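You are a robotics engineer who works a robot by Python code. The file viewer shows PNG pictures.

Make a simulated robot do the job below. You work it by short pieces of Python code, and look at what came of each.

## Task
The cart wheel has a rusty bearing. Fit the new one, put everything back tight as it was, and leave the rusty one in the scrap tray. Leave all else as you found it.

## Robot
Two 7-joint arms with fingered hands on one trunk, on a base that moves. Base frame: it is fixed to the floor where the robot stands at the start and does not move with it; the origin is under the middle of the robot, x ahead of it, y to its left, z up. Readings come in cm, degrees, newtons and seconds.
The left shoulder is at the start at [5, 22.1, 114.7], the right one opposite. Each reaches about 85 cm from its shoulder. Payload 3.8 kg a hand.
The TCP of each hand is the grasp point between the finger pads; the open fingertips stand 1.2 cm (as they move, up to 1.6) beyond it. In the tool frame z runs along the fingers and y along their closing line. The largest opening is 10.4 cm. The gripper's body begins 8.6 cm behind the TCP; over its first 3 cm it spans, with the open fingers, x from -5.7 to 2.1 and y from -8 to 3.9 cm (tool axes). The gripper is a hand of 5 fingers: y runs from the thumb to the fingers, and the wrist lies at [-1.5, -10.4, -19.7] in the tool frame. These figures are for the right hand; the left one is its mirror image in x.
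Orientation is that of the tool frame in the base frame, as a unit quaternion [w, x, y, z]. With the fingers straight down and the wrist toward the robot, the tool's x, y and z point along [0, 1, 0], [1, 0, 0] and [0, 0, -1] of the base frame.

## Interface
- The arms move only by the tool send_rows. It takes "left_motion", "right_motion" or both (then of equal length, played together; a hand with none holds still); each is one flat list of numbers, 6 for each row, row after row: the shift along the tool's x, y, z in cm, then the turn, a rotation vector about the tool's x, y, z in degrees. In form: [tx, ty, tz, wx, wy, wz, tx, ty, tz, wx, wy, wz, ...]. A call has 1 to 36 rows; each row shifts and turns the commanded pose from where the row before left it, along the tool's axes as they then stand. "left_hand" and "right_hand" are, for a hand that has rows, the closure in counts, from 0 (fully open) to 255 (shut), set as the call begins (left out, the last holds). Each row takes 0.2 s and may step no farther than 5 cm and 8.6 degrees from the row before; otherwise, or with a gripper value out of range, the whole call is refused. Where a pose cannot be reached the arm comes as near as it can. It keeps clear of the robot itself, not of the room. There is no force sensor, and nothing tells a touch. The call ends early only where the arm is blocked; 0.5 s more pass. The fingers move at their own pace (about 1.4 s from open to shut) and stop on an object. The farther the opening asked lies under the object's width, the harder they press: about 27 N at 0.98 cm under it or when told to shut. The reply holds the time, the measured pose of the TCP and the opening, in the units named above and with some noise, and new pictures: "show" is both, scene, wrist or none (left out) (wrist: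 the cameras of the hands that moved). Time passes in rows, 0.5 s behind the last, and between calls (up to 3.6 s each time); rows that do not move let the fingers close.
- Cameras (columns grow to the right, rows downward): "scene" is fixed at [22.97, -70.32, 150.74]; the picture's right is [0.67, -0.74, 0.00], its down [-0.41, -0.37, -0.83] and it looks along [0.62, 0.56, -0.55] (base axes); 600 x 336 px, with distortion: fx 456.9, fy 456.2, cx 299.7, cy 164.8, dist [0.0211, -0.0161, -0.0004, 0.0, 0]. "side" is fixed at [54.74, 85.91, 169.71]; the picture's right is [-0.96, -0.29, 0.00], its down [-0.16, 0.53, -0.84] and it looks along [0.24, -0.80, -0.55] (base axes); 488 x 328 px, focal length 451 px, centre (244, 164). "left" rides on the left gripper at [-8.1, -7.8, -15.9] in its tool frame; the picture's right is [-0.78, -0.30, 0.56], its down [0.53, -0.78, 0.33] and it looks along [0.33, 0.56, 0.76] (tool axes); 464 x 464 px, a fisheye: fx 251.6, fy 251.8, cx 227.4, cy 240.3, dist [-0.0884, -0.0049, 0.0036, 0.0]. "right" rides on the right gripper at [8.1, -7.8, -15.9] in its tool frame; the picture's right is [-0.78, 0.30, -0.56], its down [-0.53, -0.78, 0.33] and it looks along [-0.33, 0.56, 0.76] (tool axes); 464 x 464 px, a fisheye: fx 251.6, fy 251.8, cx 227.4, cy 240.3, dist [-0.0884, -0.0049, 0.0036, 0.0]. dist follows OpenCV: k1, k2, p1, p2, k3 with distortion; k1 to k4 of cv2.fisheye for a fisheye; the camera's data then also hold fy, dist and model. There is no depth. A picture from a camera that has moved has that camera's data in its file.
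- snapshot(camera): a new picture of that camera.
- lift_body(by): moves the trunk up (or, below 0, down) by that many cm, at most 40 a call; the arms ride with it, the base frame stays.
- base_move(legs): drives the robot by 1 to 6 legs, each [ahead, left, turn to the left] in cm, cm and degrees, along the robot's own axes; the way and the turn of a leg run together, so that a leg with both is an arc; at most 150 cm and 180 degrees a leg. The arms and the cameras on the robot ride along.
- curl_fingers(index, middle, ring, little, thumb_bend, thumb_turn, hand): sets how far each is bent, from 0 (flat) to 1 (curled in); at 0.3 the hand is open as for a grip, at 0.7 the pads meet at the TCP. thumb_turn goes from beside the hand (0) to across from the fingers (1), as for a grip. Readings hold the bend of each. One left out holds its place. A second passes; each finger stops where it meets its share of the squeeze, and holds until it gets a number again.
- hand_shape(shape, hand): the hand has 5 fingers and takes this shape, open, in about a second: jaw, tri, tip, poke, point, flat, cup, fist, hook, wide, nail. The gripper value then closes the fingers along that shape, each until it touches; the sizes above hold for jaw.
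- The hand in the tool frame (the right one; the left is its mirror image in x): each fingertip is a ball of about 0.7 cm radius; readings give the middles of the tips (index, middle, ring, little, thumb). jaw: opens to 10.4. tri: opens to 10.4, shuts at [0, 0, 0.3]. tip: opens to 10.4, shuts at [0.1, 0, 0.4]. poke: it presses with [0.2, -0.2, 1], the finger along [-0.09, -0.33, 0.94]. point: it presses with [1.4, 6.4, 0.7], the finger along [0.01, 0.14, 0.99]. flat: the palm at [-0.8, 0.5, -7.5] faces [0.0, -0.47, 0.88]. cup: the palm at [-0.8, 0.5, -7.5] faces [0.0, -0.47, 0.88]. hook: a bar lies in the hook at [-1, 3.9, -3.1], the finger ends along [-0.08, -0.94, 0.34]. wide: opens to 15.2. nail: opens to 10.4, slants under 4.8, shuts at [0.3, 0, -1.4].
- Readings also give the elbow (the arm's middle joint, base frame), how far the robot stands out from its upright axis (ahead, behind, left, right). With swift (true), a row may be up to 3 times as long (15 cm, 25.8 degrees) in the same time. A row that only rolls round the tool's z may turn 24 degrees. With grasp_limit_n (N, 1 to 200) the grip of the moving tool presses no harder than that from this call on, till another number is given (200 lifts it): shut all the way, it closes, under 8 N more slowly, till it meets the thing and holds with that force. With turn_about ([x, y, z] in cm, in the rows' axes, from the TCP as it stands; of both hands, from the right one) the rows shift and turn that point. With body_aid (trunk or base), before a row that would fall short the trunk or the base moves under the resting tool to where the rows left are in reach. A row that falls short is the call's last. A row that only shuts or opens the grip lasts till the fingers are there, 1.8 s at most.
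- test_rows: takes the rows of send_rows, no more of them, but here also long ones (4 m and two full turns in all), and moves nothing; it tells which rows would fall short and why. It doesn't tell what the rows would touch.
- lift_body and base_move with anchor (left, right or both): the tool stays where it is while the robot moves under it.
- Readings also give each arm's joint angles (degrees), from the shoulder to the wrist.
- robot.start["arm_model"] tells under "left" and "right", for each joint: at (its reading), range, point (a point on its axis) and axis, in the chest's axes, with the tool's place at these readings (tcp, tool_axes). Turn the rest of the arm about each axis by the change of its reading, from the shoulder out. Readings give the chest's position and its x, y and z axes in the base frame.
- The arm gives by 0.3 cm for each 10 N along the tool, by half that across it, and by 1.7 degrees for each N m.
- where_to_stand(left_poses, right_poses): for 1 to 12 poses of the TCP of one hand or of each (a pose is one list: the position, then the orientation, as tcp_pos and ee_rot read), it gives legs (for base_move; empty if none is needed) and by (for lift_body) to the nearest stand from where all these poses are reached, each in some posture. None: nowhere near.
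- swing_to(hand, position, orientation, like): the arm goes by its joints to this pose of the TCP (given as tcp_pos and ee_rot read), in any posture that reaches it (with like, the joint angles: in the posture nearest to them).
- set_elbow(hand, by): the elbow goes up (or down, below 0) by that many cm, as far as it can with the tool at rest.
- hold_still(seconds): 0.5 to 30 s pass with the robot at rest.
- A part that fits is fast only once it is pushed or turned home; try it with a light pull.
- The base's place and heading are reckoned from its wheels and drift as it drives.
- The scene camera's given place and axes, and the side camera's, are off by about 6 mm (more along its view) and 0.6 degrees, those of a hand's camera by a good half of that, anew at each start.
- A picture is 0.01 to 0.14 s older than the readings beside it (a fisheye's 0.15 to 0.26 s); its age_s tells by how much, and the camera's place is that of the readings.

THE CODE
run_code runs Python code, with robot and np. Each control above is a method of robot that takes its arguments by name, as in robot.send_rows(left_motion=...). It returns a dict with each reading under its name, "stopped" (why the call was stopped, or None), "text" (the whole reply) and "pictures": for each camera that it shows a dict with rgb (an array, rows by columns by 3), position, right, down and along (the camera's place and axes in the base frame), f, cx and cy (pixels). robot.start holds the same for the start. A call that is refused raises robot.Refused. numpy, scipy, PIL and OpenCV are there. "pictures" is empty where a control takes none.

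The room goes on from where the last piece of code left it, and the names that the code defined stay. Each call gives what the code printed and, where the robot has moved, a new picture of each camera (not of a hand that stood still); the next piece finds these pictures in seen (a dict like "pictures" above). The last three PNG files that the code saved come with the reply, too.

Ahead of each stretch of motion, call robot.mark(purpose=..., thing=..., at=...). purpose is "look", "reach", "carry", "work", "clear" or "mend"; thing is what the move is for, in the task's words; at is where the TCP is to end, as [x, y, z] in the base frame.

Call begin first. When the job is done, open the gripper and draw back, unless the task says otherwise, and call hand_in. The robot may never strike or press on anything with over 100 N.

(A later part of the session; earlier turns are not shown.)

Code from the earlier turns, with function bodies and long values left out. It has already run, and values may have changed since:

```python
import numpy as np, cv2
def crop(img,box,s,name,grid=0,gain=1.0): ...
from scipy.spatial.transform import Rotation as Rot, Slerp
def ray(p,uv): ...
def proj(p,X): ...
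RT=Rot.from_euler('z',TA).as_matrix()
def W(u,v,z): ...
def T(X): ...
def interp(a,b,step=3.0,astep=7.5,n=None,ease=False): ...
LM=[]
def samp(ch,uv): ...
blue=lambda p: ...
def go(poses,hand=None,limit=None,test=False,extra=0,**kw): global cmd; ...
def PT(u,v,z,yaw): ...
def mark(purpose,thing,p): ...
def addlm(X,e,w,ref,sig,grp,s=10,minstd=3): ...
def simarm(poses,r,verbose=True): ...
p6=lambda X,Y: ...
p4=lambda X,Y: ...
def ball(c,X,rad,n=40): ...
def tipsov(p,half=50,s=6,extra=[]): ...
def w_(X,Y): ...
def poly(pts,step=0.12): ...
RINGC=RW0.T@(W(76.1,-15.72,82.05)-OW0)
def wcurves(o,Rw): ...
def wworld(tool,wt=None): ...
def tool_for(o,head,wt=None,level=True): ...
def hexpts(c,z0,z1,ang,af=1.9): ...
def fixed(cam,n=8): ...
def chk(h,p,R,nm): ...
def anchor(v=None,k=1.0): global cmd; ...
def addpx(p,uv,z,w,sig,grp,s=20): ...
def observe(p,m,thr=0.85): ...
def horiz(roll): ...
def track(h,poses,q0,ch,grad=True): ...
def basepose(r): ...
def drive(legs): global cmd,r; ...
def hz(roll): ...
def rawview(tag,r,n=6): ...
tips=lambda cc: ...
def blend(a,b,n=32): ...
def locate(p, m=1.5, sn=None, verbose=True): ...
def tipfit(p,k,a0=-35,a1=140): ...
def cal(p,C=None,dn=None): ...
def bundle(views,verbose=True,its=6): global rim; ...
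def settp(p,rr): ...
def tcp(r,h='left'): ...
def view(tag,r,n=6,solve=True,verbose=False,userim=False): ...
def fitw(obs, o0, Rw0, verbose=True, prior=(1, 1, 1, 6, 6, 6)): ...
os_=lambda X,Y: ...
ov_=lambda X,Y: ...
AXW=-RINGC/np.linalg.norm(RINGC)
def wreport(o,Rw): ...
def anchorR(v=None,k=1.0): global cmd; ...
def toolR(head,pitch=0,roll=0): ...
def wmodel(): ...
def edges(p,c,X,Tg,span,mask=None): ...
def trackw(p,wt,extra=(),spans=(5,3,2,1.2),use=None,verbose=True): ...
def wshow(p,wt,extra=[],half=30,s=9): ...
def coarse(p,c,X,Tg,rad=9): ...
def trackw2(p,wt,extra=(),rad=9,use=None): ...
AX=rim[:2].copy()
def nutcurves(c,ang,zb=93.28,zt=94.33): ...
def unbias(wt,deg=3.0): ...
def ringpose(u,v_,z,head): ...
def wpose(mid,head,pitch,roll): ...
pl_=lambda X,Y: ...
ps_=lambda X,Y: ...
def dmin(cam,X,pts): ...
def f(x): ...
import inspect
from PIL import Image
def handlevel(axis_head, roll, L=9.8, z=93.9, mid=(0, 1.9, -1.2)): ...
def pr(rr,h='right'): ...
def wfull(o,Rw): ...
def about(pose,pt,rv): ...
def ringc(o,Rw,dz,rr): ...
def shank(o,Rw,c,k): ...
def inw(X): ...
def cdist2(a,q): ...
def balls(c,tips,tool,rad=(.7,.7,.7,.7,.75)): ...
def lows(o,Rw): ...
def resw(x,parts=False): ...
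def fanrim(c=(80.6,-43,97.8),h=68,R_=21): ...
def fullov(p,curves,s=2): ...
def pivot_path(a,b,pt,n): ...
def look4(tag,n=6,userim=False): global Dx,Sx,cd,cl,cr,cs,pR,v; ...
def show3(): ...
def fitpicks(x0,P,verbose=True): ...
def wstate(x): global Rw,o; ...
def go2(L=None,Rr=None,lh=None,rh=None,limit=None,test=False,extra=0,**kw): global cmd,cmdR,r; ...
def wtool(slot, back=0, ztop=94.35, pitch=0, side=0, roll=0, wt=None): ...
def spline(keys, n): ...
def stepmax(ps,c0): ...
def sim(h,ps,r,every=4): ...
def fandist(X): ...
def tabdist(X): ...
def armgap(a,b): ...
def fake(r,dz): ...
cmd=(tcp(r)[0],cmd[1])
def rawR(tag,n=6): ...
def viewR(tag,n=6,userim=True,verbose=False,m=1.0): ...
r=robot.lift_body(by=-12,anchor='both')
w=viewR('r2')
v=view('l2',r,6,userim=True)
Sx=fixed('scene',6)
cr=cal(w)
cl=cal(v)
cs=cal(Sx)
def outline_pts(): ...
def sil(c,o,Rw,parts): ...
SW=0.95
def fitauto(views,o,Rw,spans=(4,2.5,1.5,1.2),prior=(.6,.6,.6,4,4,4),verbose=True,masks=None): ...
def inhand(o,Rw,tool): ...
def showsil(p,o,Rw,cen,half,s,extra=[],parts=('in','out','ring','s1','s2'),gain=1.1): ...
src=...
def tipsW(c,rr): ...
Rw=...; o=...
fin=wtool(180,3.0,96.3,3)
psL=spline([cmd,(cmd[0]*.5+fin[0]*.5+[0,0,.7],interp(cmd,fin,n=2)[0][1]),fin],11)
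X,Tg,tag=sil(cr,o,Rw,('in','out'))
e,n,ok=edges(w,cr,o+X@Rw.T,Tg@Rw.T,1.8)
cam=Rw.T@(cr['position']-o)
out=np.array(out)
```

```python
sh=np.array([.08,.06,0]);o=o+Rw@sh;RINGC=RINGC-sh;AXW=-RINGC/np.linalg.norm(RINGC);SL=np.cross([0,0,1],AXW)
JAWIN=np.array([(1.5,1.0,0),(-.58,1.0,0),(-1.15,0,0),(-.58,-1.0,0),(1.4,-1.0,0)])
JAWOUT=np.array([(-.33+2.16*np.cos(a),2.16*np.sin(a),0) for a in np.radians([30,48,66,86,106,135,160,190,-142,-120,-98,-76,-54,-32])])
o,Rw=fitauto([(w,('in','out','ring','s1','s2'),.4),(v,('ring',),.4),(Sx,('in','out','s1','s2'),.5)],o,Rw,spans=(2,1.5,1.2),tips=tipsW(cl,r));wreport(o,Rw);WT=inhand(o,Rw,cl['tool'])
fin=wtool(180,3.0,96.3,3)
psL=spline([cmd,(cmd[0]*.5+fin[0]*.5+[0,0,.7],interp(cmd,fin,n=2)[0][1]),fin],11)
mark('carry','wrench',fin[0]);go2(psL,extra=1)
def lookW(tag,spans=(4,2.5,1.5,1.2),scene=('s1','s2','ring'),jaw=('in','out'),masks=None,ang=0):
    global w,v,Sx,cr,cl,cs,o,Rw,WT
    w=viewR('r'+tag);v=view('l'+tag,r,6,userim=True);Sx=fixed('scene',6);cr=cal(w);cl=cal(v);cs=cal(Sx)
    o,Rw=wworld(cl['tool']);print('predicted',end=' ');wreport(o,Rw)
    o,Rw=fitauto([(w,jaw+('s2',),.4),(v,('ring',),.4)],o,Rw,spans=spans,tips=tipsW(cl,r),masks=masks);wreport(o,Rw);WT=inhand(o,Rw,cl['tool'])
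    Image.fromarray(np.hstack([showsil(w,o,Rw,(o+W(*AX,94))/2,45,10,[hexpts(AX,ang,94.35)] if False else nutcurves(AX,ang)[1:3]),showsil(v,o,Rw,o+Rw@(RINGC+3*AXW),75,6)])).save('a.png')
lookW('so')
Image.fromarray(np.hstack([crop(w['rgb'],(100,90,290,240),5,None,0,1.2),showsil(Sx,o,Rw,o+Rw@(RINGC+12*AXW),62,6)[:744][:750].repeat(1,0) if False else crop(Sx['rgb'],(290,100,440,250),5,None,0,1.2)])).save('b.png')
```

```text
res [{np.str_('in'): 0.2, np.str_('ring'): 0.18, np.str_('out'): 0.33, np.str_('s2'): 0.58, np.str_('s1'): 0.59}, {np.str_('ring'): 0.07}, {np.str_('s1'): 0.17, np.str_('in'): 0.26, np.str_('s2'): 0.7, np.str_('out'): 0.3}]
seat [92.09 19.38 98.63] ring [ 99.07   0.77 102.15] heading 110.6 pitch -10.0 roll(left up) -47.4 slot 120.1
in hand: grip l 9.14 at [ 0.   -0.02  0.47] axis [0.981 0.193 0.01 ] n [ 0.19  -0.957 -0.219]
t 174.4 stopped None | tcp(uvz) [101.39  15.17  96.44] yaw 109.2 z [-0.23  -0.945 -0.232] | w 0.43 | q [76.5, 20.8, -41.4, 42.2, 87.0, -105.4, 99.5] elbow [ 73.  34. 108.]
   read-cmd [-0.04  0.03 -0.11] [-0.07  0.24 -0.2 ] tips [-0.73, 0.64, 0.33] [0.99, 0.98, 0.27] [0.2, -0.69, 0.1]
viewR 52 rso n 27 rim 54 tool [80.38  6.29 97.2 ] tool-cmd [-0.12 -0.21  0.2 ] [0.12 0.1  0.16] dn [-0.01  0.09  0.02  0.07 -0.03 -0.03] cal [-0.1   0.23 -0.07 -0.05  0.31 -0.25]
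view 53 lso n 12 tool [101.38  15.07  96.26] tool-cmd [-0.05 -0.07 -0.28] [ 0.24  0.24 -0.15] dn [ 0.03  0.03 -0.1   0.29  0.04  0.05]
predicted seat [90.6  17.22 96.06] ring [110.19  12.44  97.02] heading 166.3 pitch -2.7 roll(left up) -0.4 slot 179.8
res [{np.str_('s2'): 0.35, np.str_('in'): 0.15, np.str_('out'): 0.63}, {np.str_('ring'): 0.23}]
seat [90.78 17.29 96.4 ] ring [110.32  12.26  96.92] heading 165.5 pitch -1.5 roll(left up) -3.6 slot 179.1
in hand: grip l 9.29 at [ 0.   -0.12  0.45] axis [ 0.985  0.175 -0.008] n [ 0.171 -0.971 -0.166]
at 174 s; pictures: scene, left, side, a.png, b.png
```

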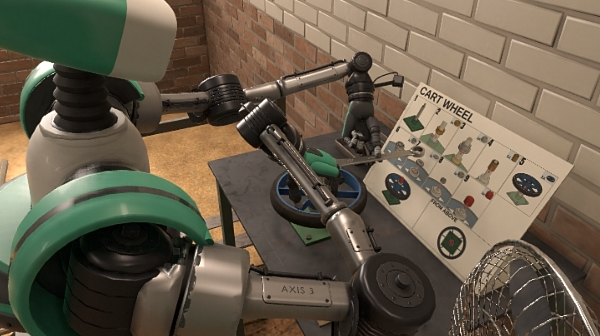

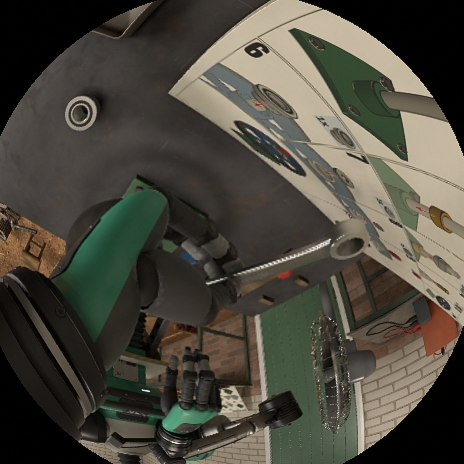

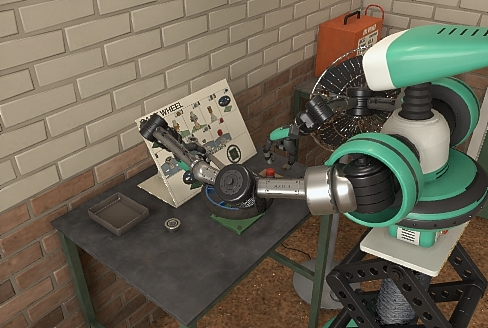

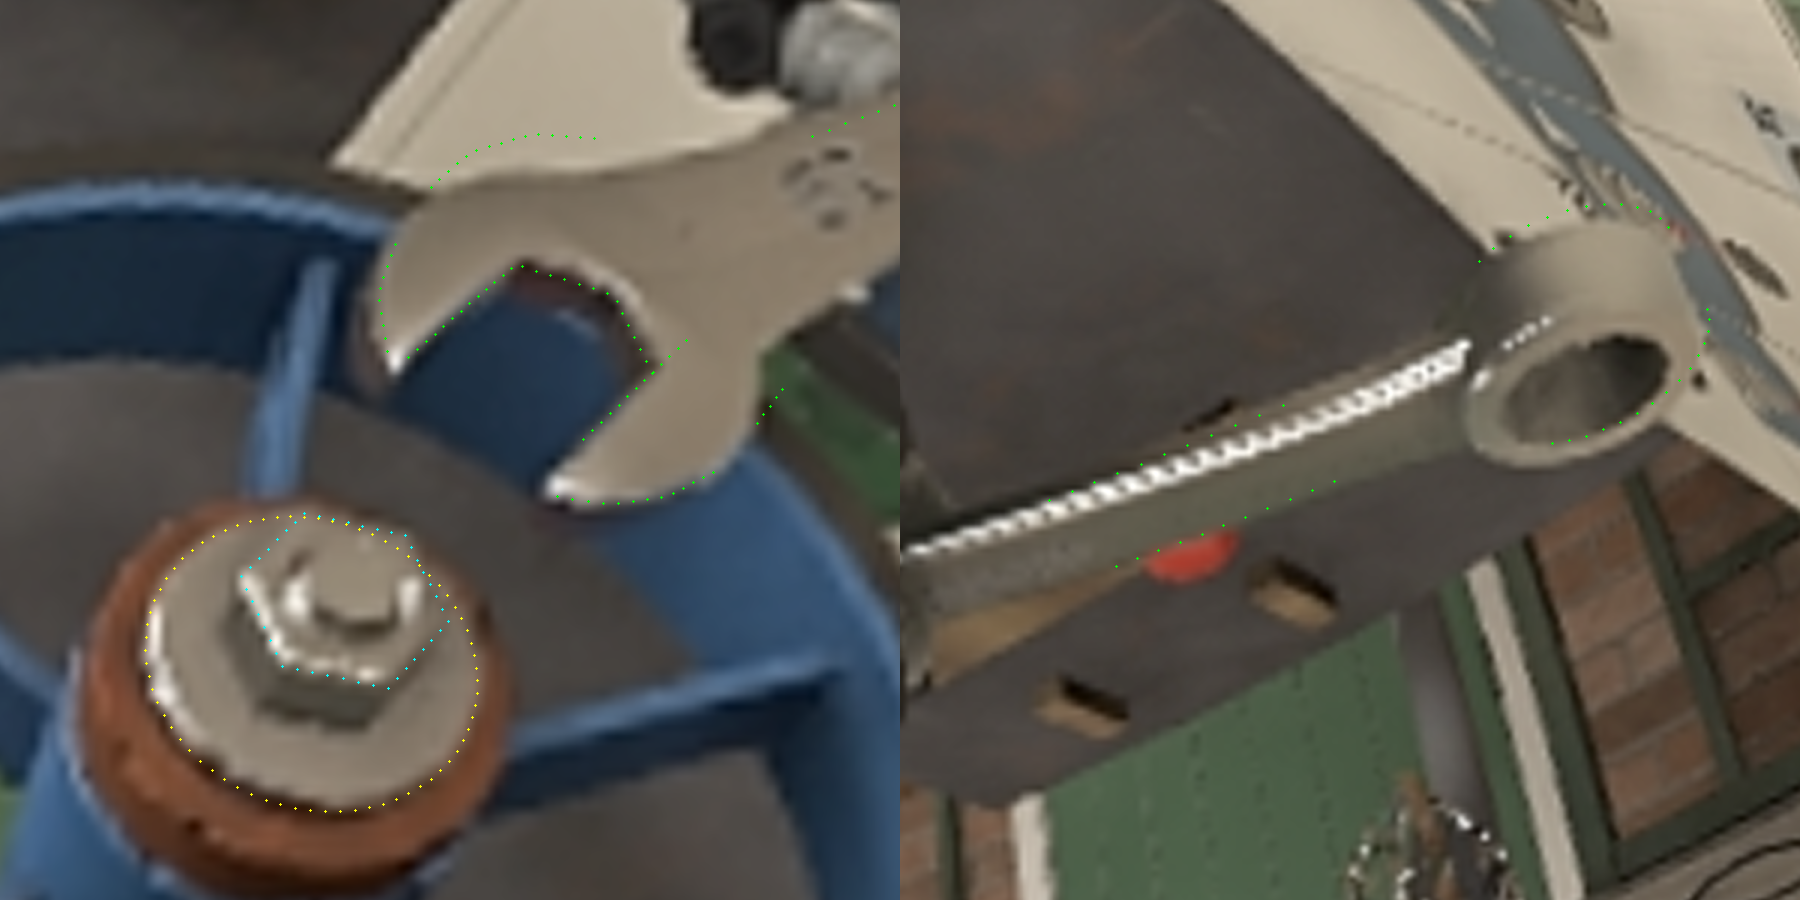

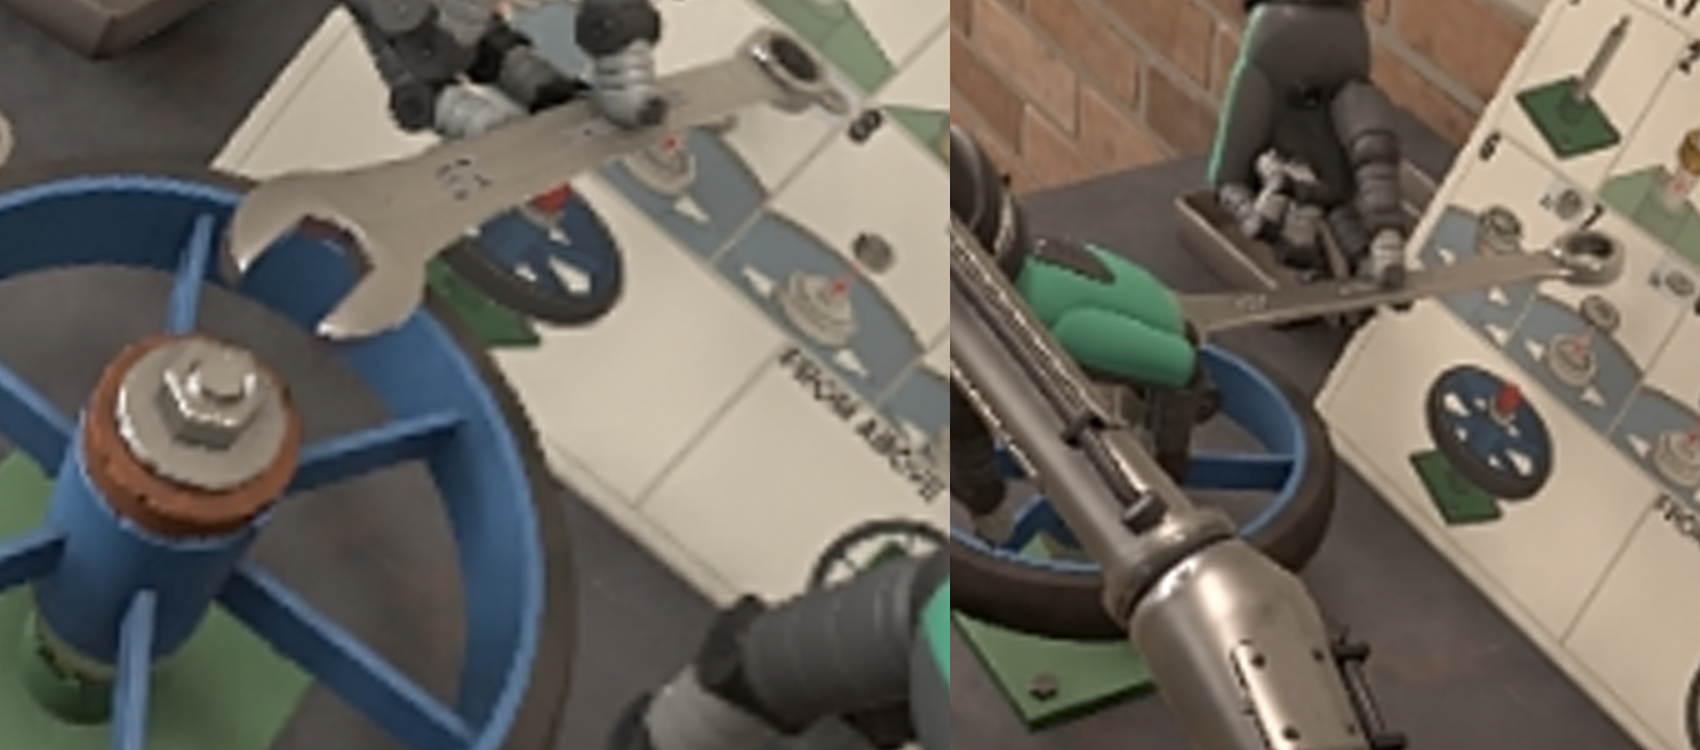

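```python
_op=outline_pts
def sil(c,o,Rw,parts):
    cam=Rw.T@(c['position']-o);X=[];Tg=[];tag=[]
    for p_,tg,m,zt,zb,k in outline_pts():
        if k in parts:far=(p_-cam)@m>0;X.append(p_+[0,0,zt if far==(cam[2]>-.4) else zb]);Tg.append(tg);tag.append(k)
        if k+'T' in parts:X.append(p_+[0,0,zt]);Tg.append(tg);tag.append(k+'T')
    if 'hole' in parts:
        for a in np.linspace(0,2*np.pi,30,endpoint=False):X.append(RINGC+[1.05*np.cos(a),1.05*np.sin(a),.12]);Tg.append([-np.sin(a),np.cos(a),0]);tag.append('hole')
    for l in np.r_[np.arange(3.5,6.6,.3),np.arange(12.2,15.6,.3)]:
        k='s1' if l<9 else 's2'
        if k not in parts:continue
        P0=RINGC+l*AXW+[0,0,-.4];d=P0-cam;n=np.array([-d[2],d@SL]);n/=np.linalg.norm(n);a,b=SW,0.22;h=np.hypot(a*n[0],b*n[1])
        for sg in(1,-1):X.append(P0+sg*(a*a*n[0]/h*SL+[0,0,b*b*n[1]/h]));Tg.append(AXW);tag.append(k)
    return np.array(X),np.array(Tg),np.array(tag)
def coarse2(p,o,Rw,parts,rad):
    c=cal(p);X,Tg,_=sil(c,o,Rw,parts);return coarse(p,c,o+X@Rw.T,Tg@Rw.T,rad)
def refit(o,Rw,jaw=('inT','outT'),rad=7,masks=None,ang=0,draw=True):
    global WT
    dj=coarse2(w,o,Rw,jaw,rad);dr=coarse2(v,o,Rw,('ring','hole'),rad)
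    o,Rw=fitw([(cr,np.zeros(3),proj(cr,o)[0]+dj),(cl,RINGC,proj(cl,o+Rw@RINGC)[0]+dr)],o,Rw,False,(.15,.15,.15,1,3,3))
    o,Rw=fitauto([(w,jaw+('s2','hole'),.4),(v,('ring','hole','s1'),.5),(Sx,('hole','s1','s2'),.8)],o,Rw,spans=(2,1.5,1.2),tips=tipsW(cl,r),masks=masks);wreport(o,Rw);WT=inhand(o,Rw,cl['tool'])
    if draw:Image.fromarray(np.hstack([showsil(w,o,Rw,(o+W(*AX,94))/2,45,10,nutcurves(AX,ang)[1:3],parts=jaw+('s2','hole')),showsil(v,o,Rw,o+Rw@(RINGC+3*AXW),75,6,parts=('ring','hole','s1'))])).save('a.png')
    return o,Rw
o,Rw=wpose(W(0,0,0),0,0,0)
Rw=RT@Rot.from_euler('ZYX',[180,3,0],degrees=True).as_matrix();o=W(90.6,17.22,96.06)
o,Rw=refit(o,Rw)
SH=np.array([T(l['X']) for l in LM if l['grp']=='sheet']);A=np.c_[SH[:,1],SH[:,2],np.ones(len(SH))];cf=np.linalg.lstsq(A,SH[:,0],rcond=None)[0];print('sheet u=',cf,np.abs(A@cf-SH[:,0]).max(),[round(cf@[12,z,1],1) for z in(93.5,94.5,96)])
```

```text
res [{np.str_('inT'): 0.3, np.str_('outT'): 0.23, np.str_('s2'): 0.57, np.str_('hole'): 0.3}, {np.str_('s1'): 0.28, np.str_('hole'): 0.17, np.str_('ring'): 0.42}, {np.str_('s2'): 0.32, np.str_('hole'): 0.29, np.str_('s1'): 0.43}]
seat [90.63 17.36 95.79] ring [110.13  12.36  97.22] heading 165.6 pitch -4.0 roll(left up) -4.3 slot 179.2
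in hand: grip l 9.13 at [ 0.   -0.    0.43] axis [0.976 0.217 0.004] n [ 0.215 -0.964 -0.154]
sheet u= [-1.31780541e-03  5.78620300e-01  5.86911772e+01] 0.026556409552128457 [np.float64(112.8), np.float64(113.4), np.float64(114.2)]
at 174 s; pictures: a.png
```

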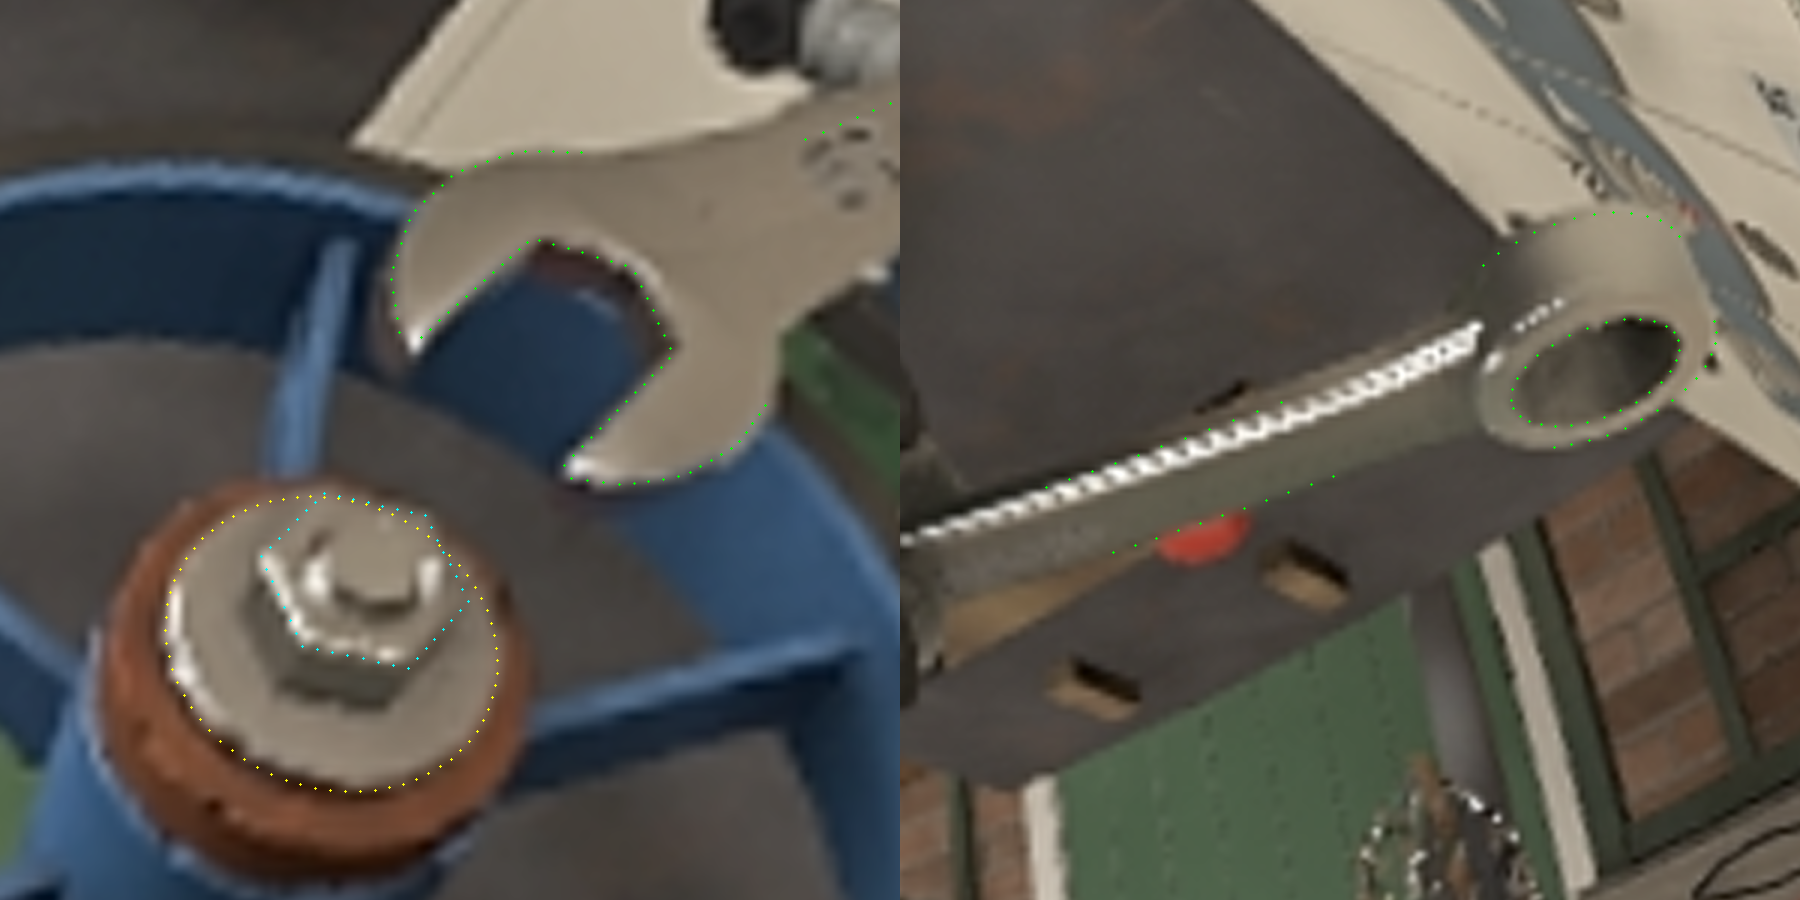

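```python
anchorR(v,0.5)
HF=np.array([(x_,y_,z_) for x_ in(-1,1) for y_,z_ in[(1.7,.3),(2.6,-1.7),(3.3,-3.7),(4.1,-8)]]+[(3,3.8,-8.3),(5,3.2,-9),(2.7,2.5,-3.5),(4.3,2.2,-4.3)])
def handlow(ps):
    U=np.array([T(a) for a in ps[0]+HF@ps[1].T]);rr_=np.hypot(U[:,0]-AX[0],U[:,1]-AX[1]);return np.c_[rr_,U[:,2]].round(1).tolist()
print(handlow(wtool(180,0,94.4,3)))
pre=wtool(180,2.5,94.45,3)
ps=spline([cmd,pre],4);mark('carry','wrench',pre[0]);go2(ps,extra=1)
def lookW(tag,ang=0,**kw):
    global w,v,Sx,cr,cl,cs,o,Rw
    w=viewR('r'+tag);v=view('l'+tag,r,6,userim=True);Sx=fixed('scene',6);cr=cal(w);cl=cal(v);cs=cal(Sx)
    o,Rw=wworld(cl['tool']);print('predicted',end=' ');wreport(o,Rw);o,Rw=refit(o,Rw,ang=ang,**kw)
lookW('pre',rad=4)
Image.fromarray(crop(w['rgb'],(110,130,190,200),14,None,10,1.1)).save('b.png')
```

```text
[[11.7, 92.8], [11.8, 92.2], [12.3, 91.9], [14.4, 91.8], [9.7, 93.1], [9.9, 92.5], [10.5, 92.2], [12.9, 92.1], [11.7, 92.8], [11.1, 93.8], [8.9, 93.2], [8.0, 93.9]]
t 175.5 stopped None | tcp(uvz) [101.08  15.2   94.77] yaw 121.4 z [-0.228 -0.959 -0.168] | w 0.43 | q [74.1, 20.7, -39.9, 40.8, 88.6, -104.8, 98.1] elbow [ 72.  34. 107.]
   read-cmd [0.15 0.1  0.09] [-0.12  0.08  0.18] tips [-0.73, 0.64, 0.33] [0.99, 0.98, 0.27] [0.2, -0.69, 0.1]
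viewR 54 rpre n 27 rim 55 tool [80.4   6.27 97.18] tool-cmd [-0.1  -0.23  0.18] [0.1  0.11 0.15] dn [-0.01  0.06  0.01  0.05 -0.02 -0.03] cal [-0.09  0.22 -0.1  -0.05  0.3  -0.25]
view 55 lpre n 10 tool [101.05  15.08  94.77] tool-cmd [ 0.11 -0.02  0.09] [-0.13 -0.04  0.25] dn [-0.01 -0.04  0.03 -0.07 -0.07  0.02]
predicted seat [90.26 17.24 94.49] ring [109.85  12.5   95.6 ] heading 166.4 pitch -3.2 roll(left up) -0.8 slot 180.0
res [{np.str_('inT'): 0.31, np.str_('outT'): 0.3, np.str_('s2'): 0.21, np.str_('hole'): 0.16}, {np.str_('s1'): 0.16, np.str_('hole'): 0.16, np.str_('ring'): 0.35}, {np.str_('s2'): 0.43, np.str_('hole'): 0.53, np.str_('s1'): 0.28}]
seat [90.28 17.25 94.58] ring [109.88  12.52  95.63] heading 166.4 pitch -3.0 roll(left up) -1.4 slot -180.0
in hand: grip l 9.14 at [ 0.   -0.06  0.4 ] axis [0.977 0.215 0.004] n [ 0.213 -0.966 -0.145]
at 175 s; pictures: scene, left, side, a.png, b.png
```

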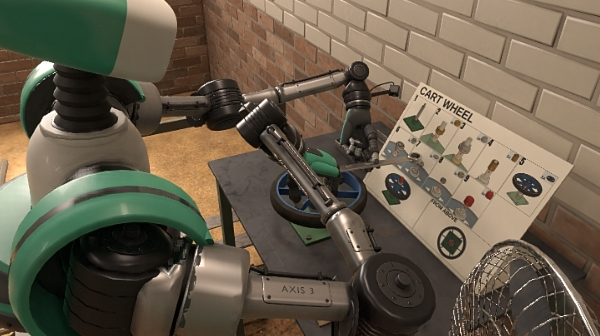

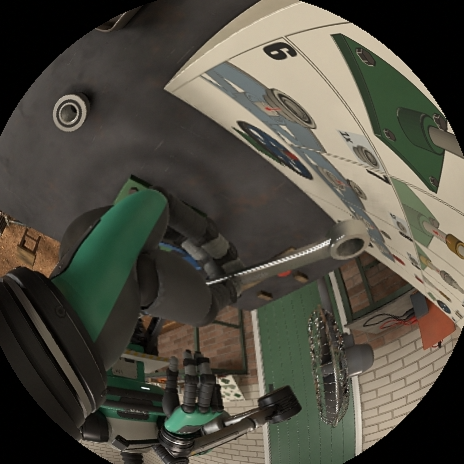

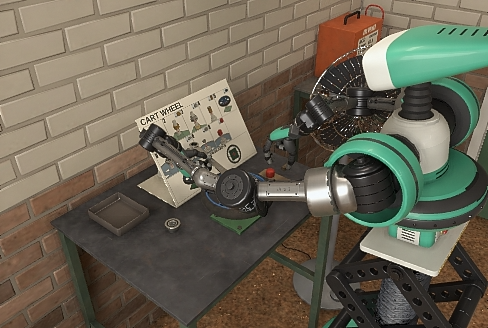

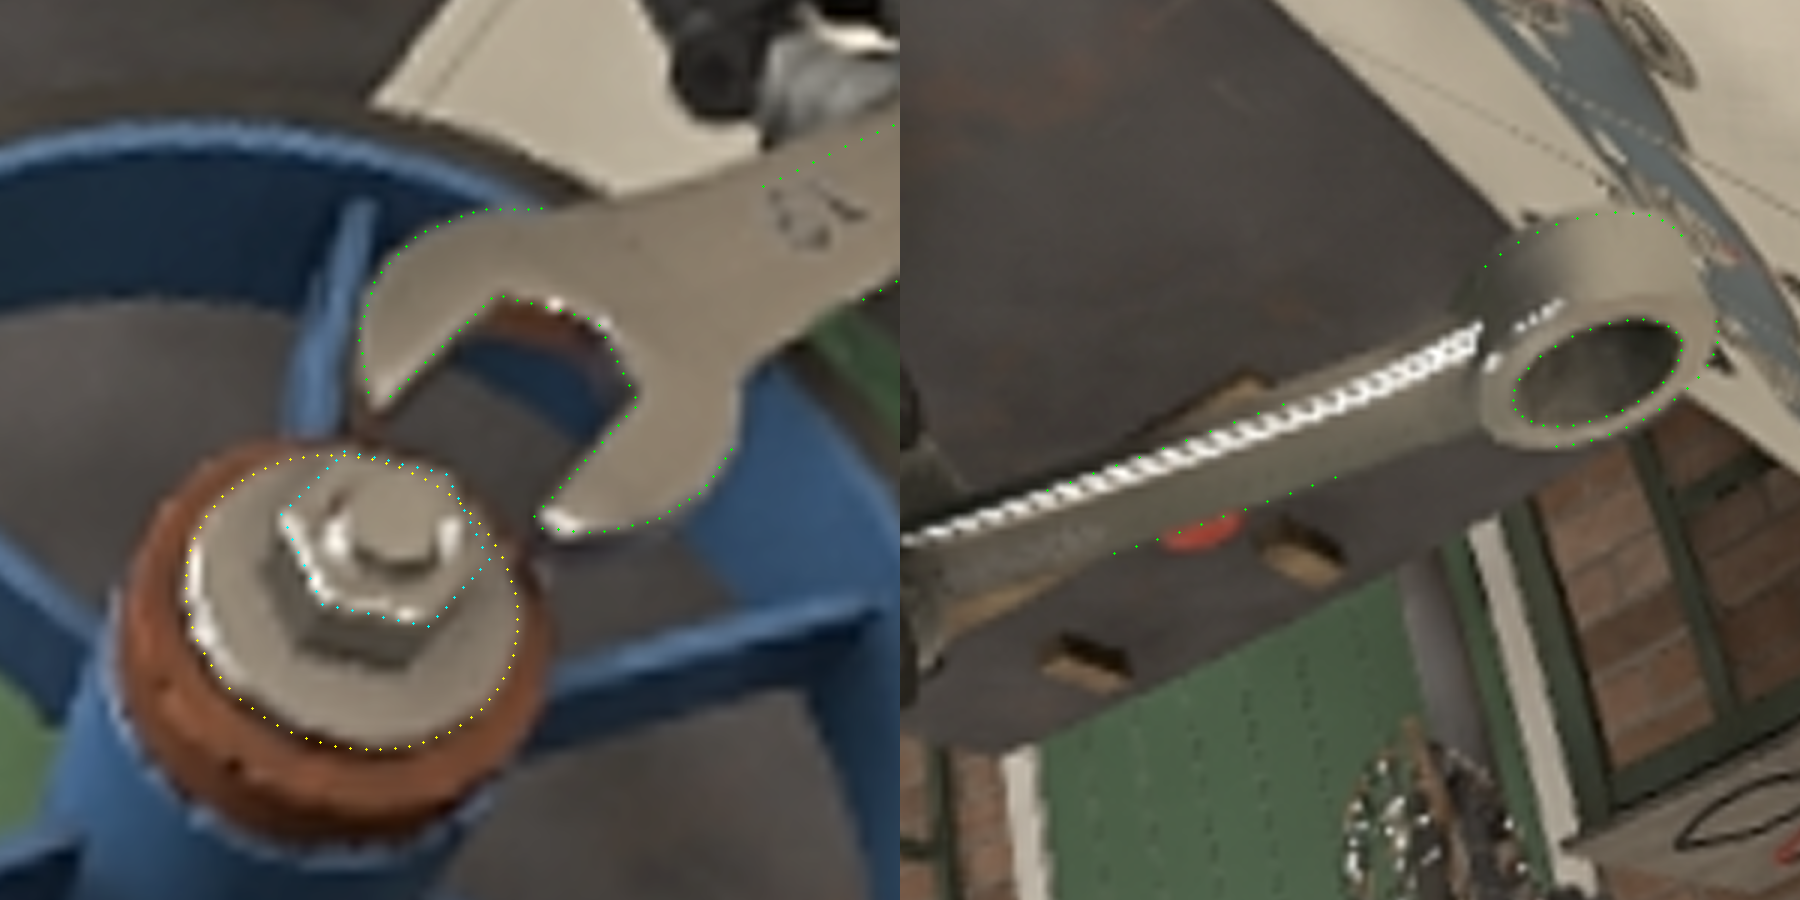

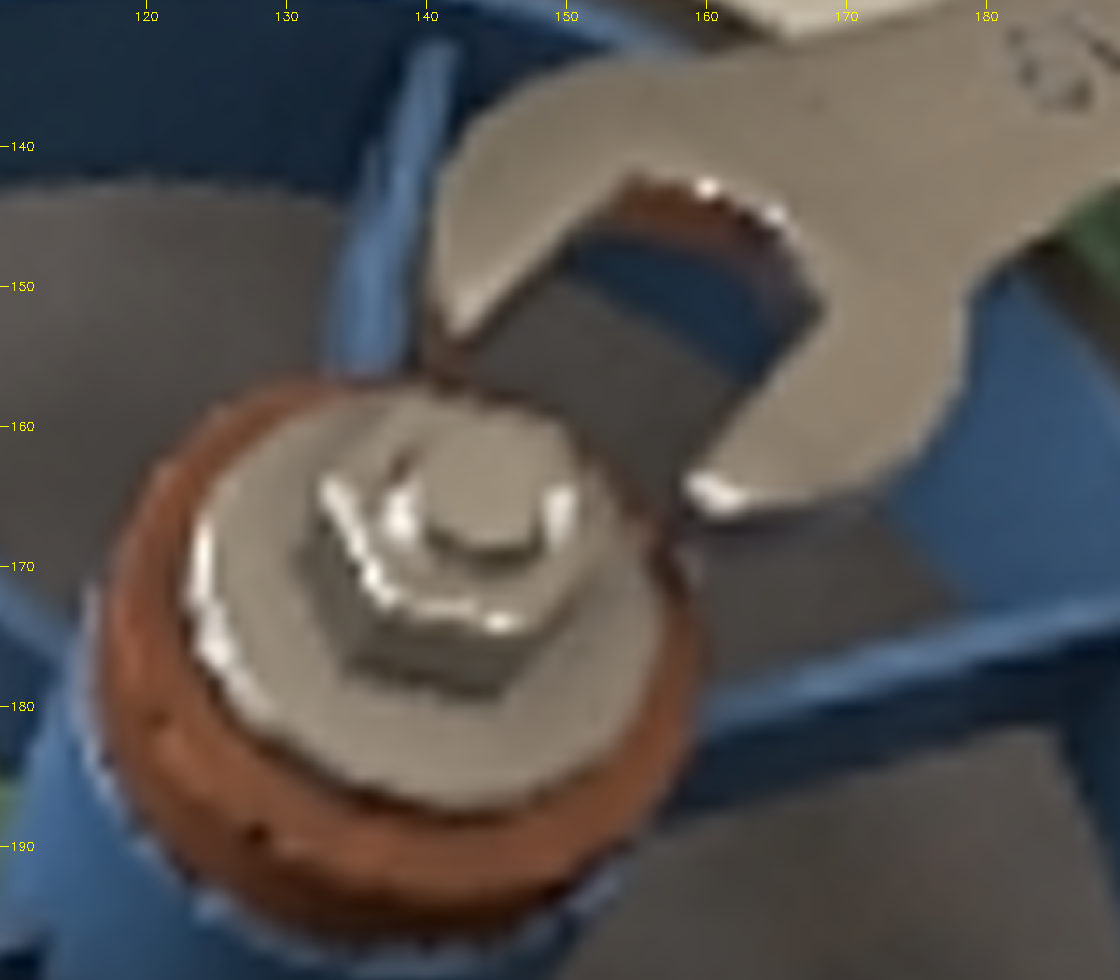

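```python
REF_NUT=w
anchorR(v,0.3)
ps=[wtool(180,b,z,3) for b,z in[(2.2,94.42),(1.7,94.38),(1.1,94.38),(0.5,94.38),(0.05,94.38),(-0.08,94.38)]]
mark('work','nut',ps[-1][0]);go2(ps)
lookW('in',rad=3,jaw=('outT',))
Image.fromarray(crop(w['rgb'],(110,130,190,200),14,None,10,1.1)).save('b.png')
```

```text
t 176.9 stopped None | tcp(uvz) [98.52 15.07 94.75] yaw 122.8 z [-0.228 -0.96  -0.161] | w 0.43 | q [67.0, 26.0, -37.4, 55.3, 91.0, -104.5, 104.6] elbow [ 71.  37. 104.]
   read-cmd [ 0.19 -0.01  0.2 ] [-0.19 -0.03 -0.02] tips [-0.73, 0.64, 0.33] [0.99, 0.98, 0.27] [0.13, -0.77, 0.12]
viewR 56 rin n 26 rim 50 tool [80.44  6.26 97.17] tool-cmd [-0.06 -0.24  0.17] [0.15 0.13 0.16] dn [-0.    0.03 -0.02 -0.02 -0.1   0.05] cal [-0.08  0.22 -0.09 -0.06  0.31 -0.26]
view 57 lin n 11 tool [98.51 15.04 94.58] tool-cmd [ 0.18 -0.04  0.03] [-0.02 -0.11  0.02] dn [ 0.01  0.04 -0.15  0.15  0.01  0.05]
predicted seat [87.75 17.2  94.4 ] ring [107.35  12.51  95.44] heading 166.5 pitch -2.9 roll(left up) -0.7 slot -179.9
res [{np.str_('outT'): 0.24, np.str_('s2'): 0.33, np.str_('hole'): 0.3}, {np.str_('s1'): 0.22, np.str_('hole'): 0.12, np.str_('ring'): 0.48}, {np.str_('s2'): 0.59, np.str_('hole'): 0.19, np.str_('s1'): 0.16}]
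seat [87.78 17.28 94.36] ring [107.33  12.36  95.38] heading 165.9 pitch -2.9 roll(left up) -0.9 slot 179.4
in hand: grip l 9.17 at [ 0.   -0.    0.45] axis [ 0.977  0.215 -0.008] n [ 0.212 -0.967 -0.143]
at 177 s; pictures: scene, left, side, a.png, b.png
```

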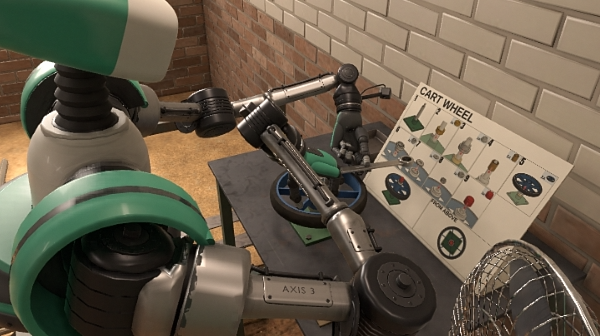

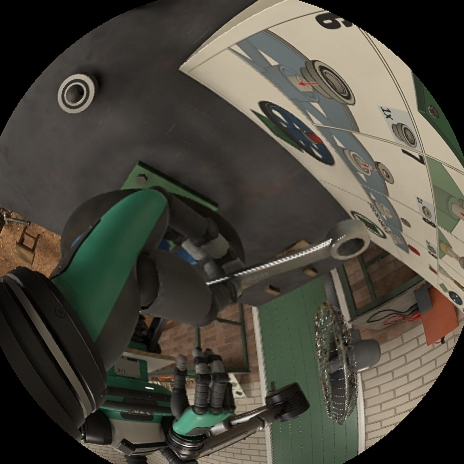

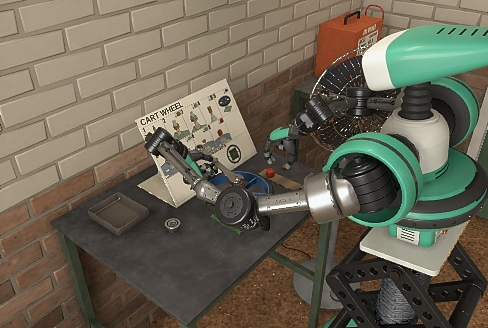

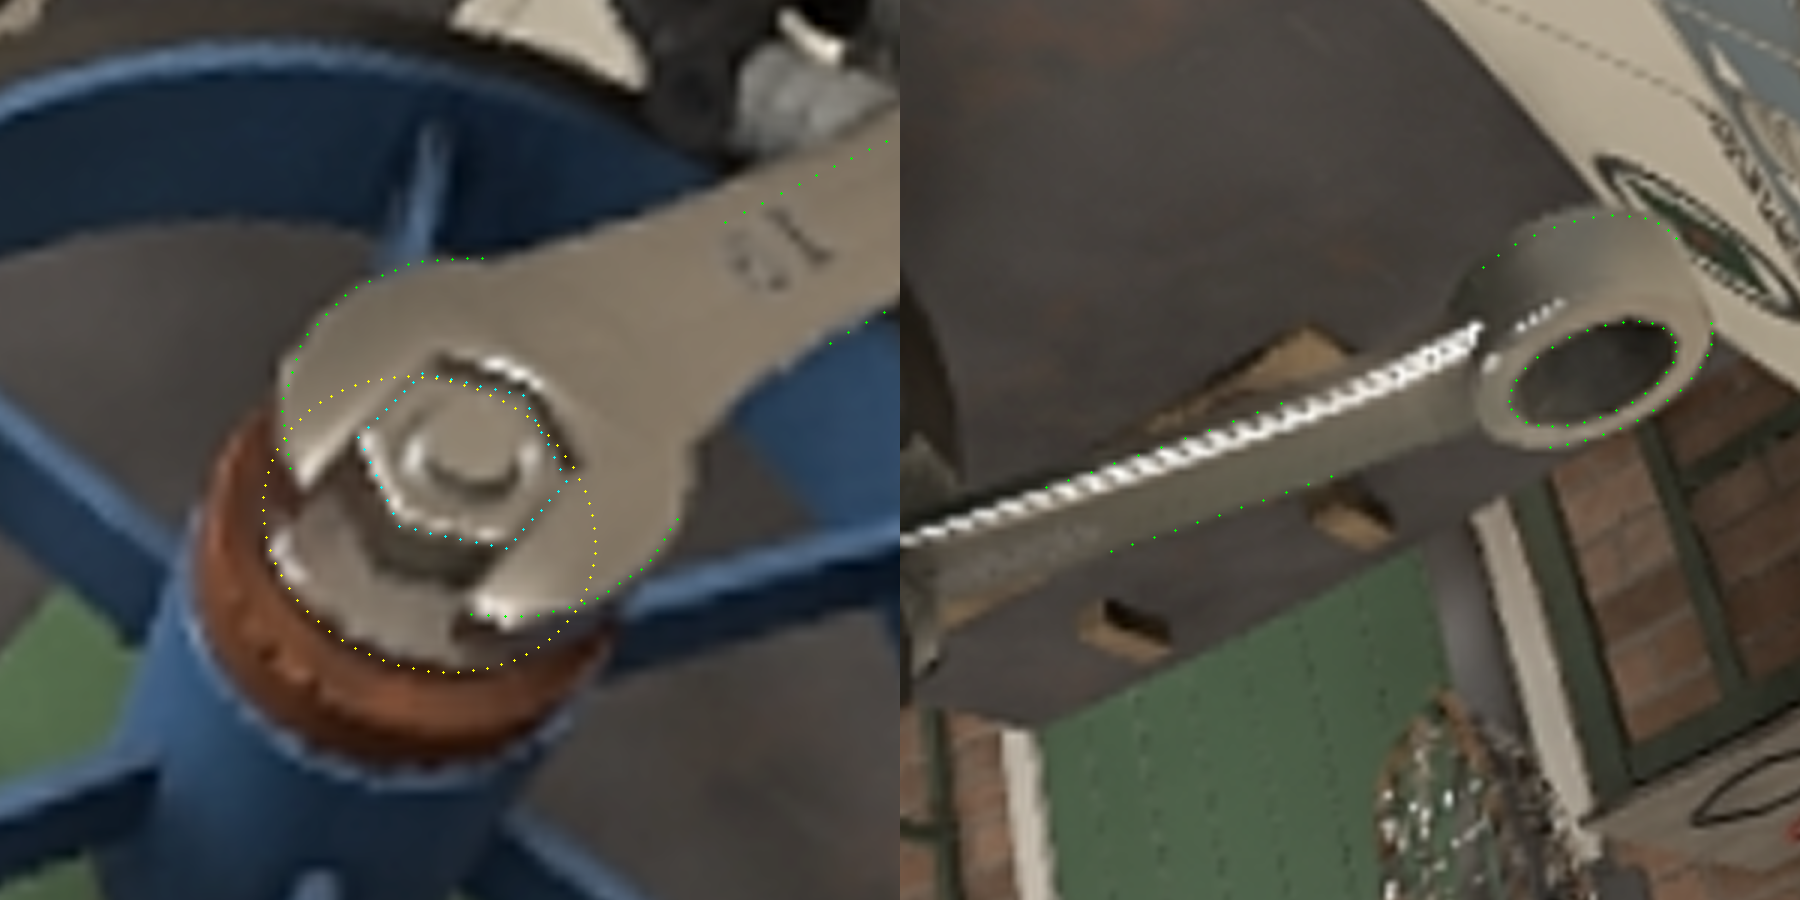

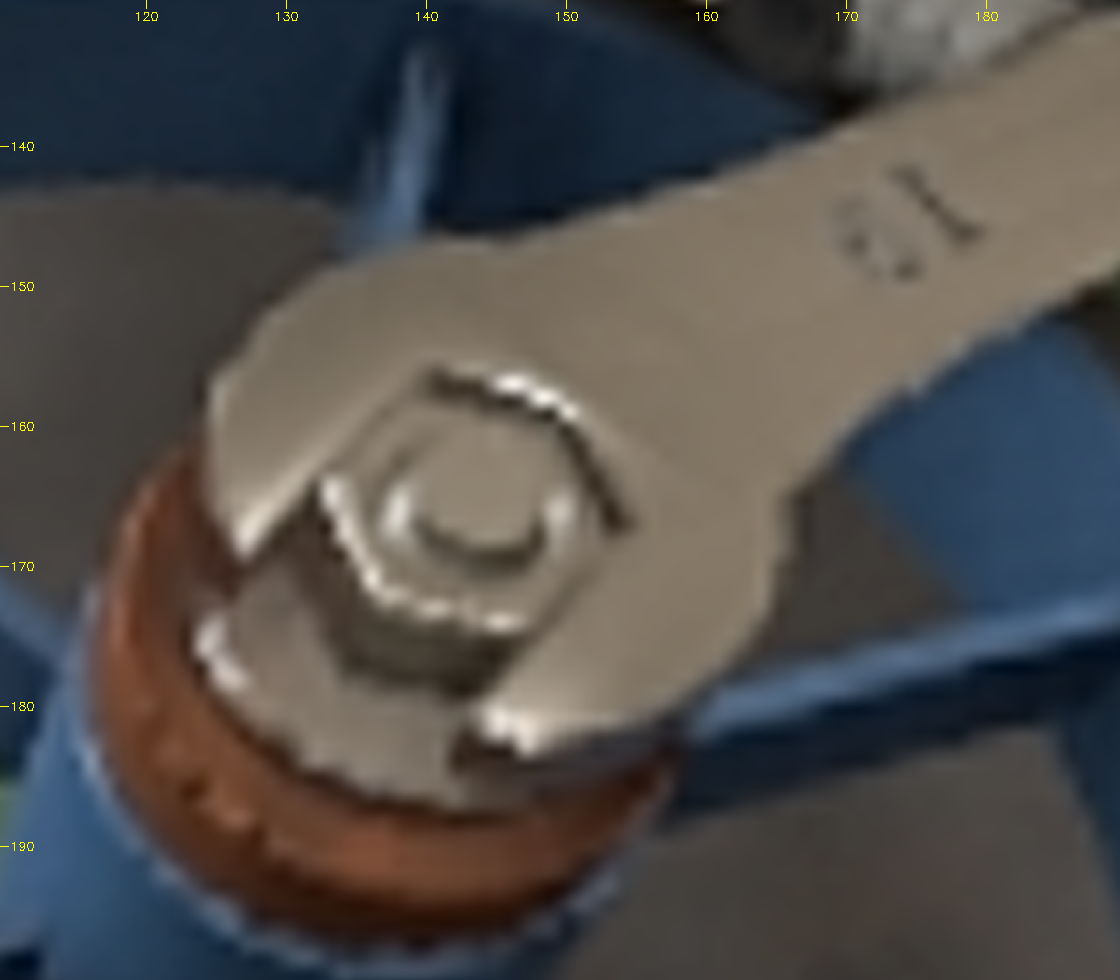

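```python
anchorR(v,0.3);WT0=WT
ps=[wtool(180+d,-0.04,94.33,3) for d in(2,4.5,7,9,10)]
mark('work','nut',ps[-1][0]);go2(ps)
lookW('t10',rad=3,jaw=('outT',),ang=4)
Image.fromarray(crop(w['rgb'],(110,130,190,200),14,None,10,1.1)).save('b.png')
```

```text
t 178.4 stopped None | tcp(uvz) [98.67 17.02 94.6 ] yaw 134.8 z [-0.04  -0.987 -0.155] | w 0.43 | q [60.4, 33.1, -34.5, 67.1, 93.3, -97.6, 115.2] elbow [ 67.  40. 102.]
   read-cmd [0.11 0.   0.04] [ 0.04 -0.33 -0.12] tips [-0.73, 0.64, 0.33] [0.92, 0.92, 0.34] [0.1, -0.71, 0.15]
viewR 58 rt10 n 27 rim 50 tool [80.5   6.26 97.14] tool-cmd [-0.   -0.24  0.14] [0.19 0.15 0.14] dn [ 0.03 -0.   -0.03  0.01 -0.07  0.04] cal [-0.08  0.22 -0.11 -0.07  0.32 -0.25]
view 59 lt10 n 11 tool [98.67 16.94 94.58] tool-cmd [ 0.11 -0.08  0.03] [ 0.35 -0.13  0.04] dn [-0.06 -0.1   0.02  0.29  0.13  0.18]
predicted seat [87.72 17.14 94.35] ring [107.84  15.95  95.4 ] heading 176.6 pitch -3.0 roll(left up) -0.4 slot -169.8
res [{np.str_('outT'): 0.21, np.str_('s2'): 0.41, np.str_('hole'): 0.2}, {np.str_('s1'): 0.25, np.str_('hole'): 0.13, np.str_('ring'): 0.7}, {np.str_('s2'): 0.37, np.str_('hole'): 0.29, np.str_('s1'): 0.28}]
seat [87.78 17.3  94.35] ring [107.89  15.84  95.39] heading 175.9 pitch -2.9 roll(left up) -0.8 slot -170.6
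in hand: grip l 9.22 at [0.   0.01 0.43] axis [ 0.976  0.217 -0.021] n [ 0.212 -0.968 -0.136]
at 178 s; pictures: scene, left, side, a.png, b.png
```

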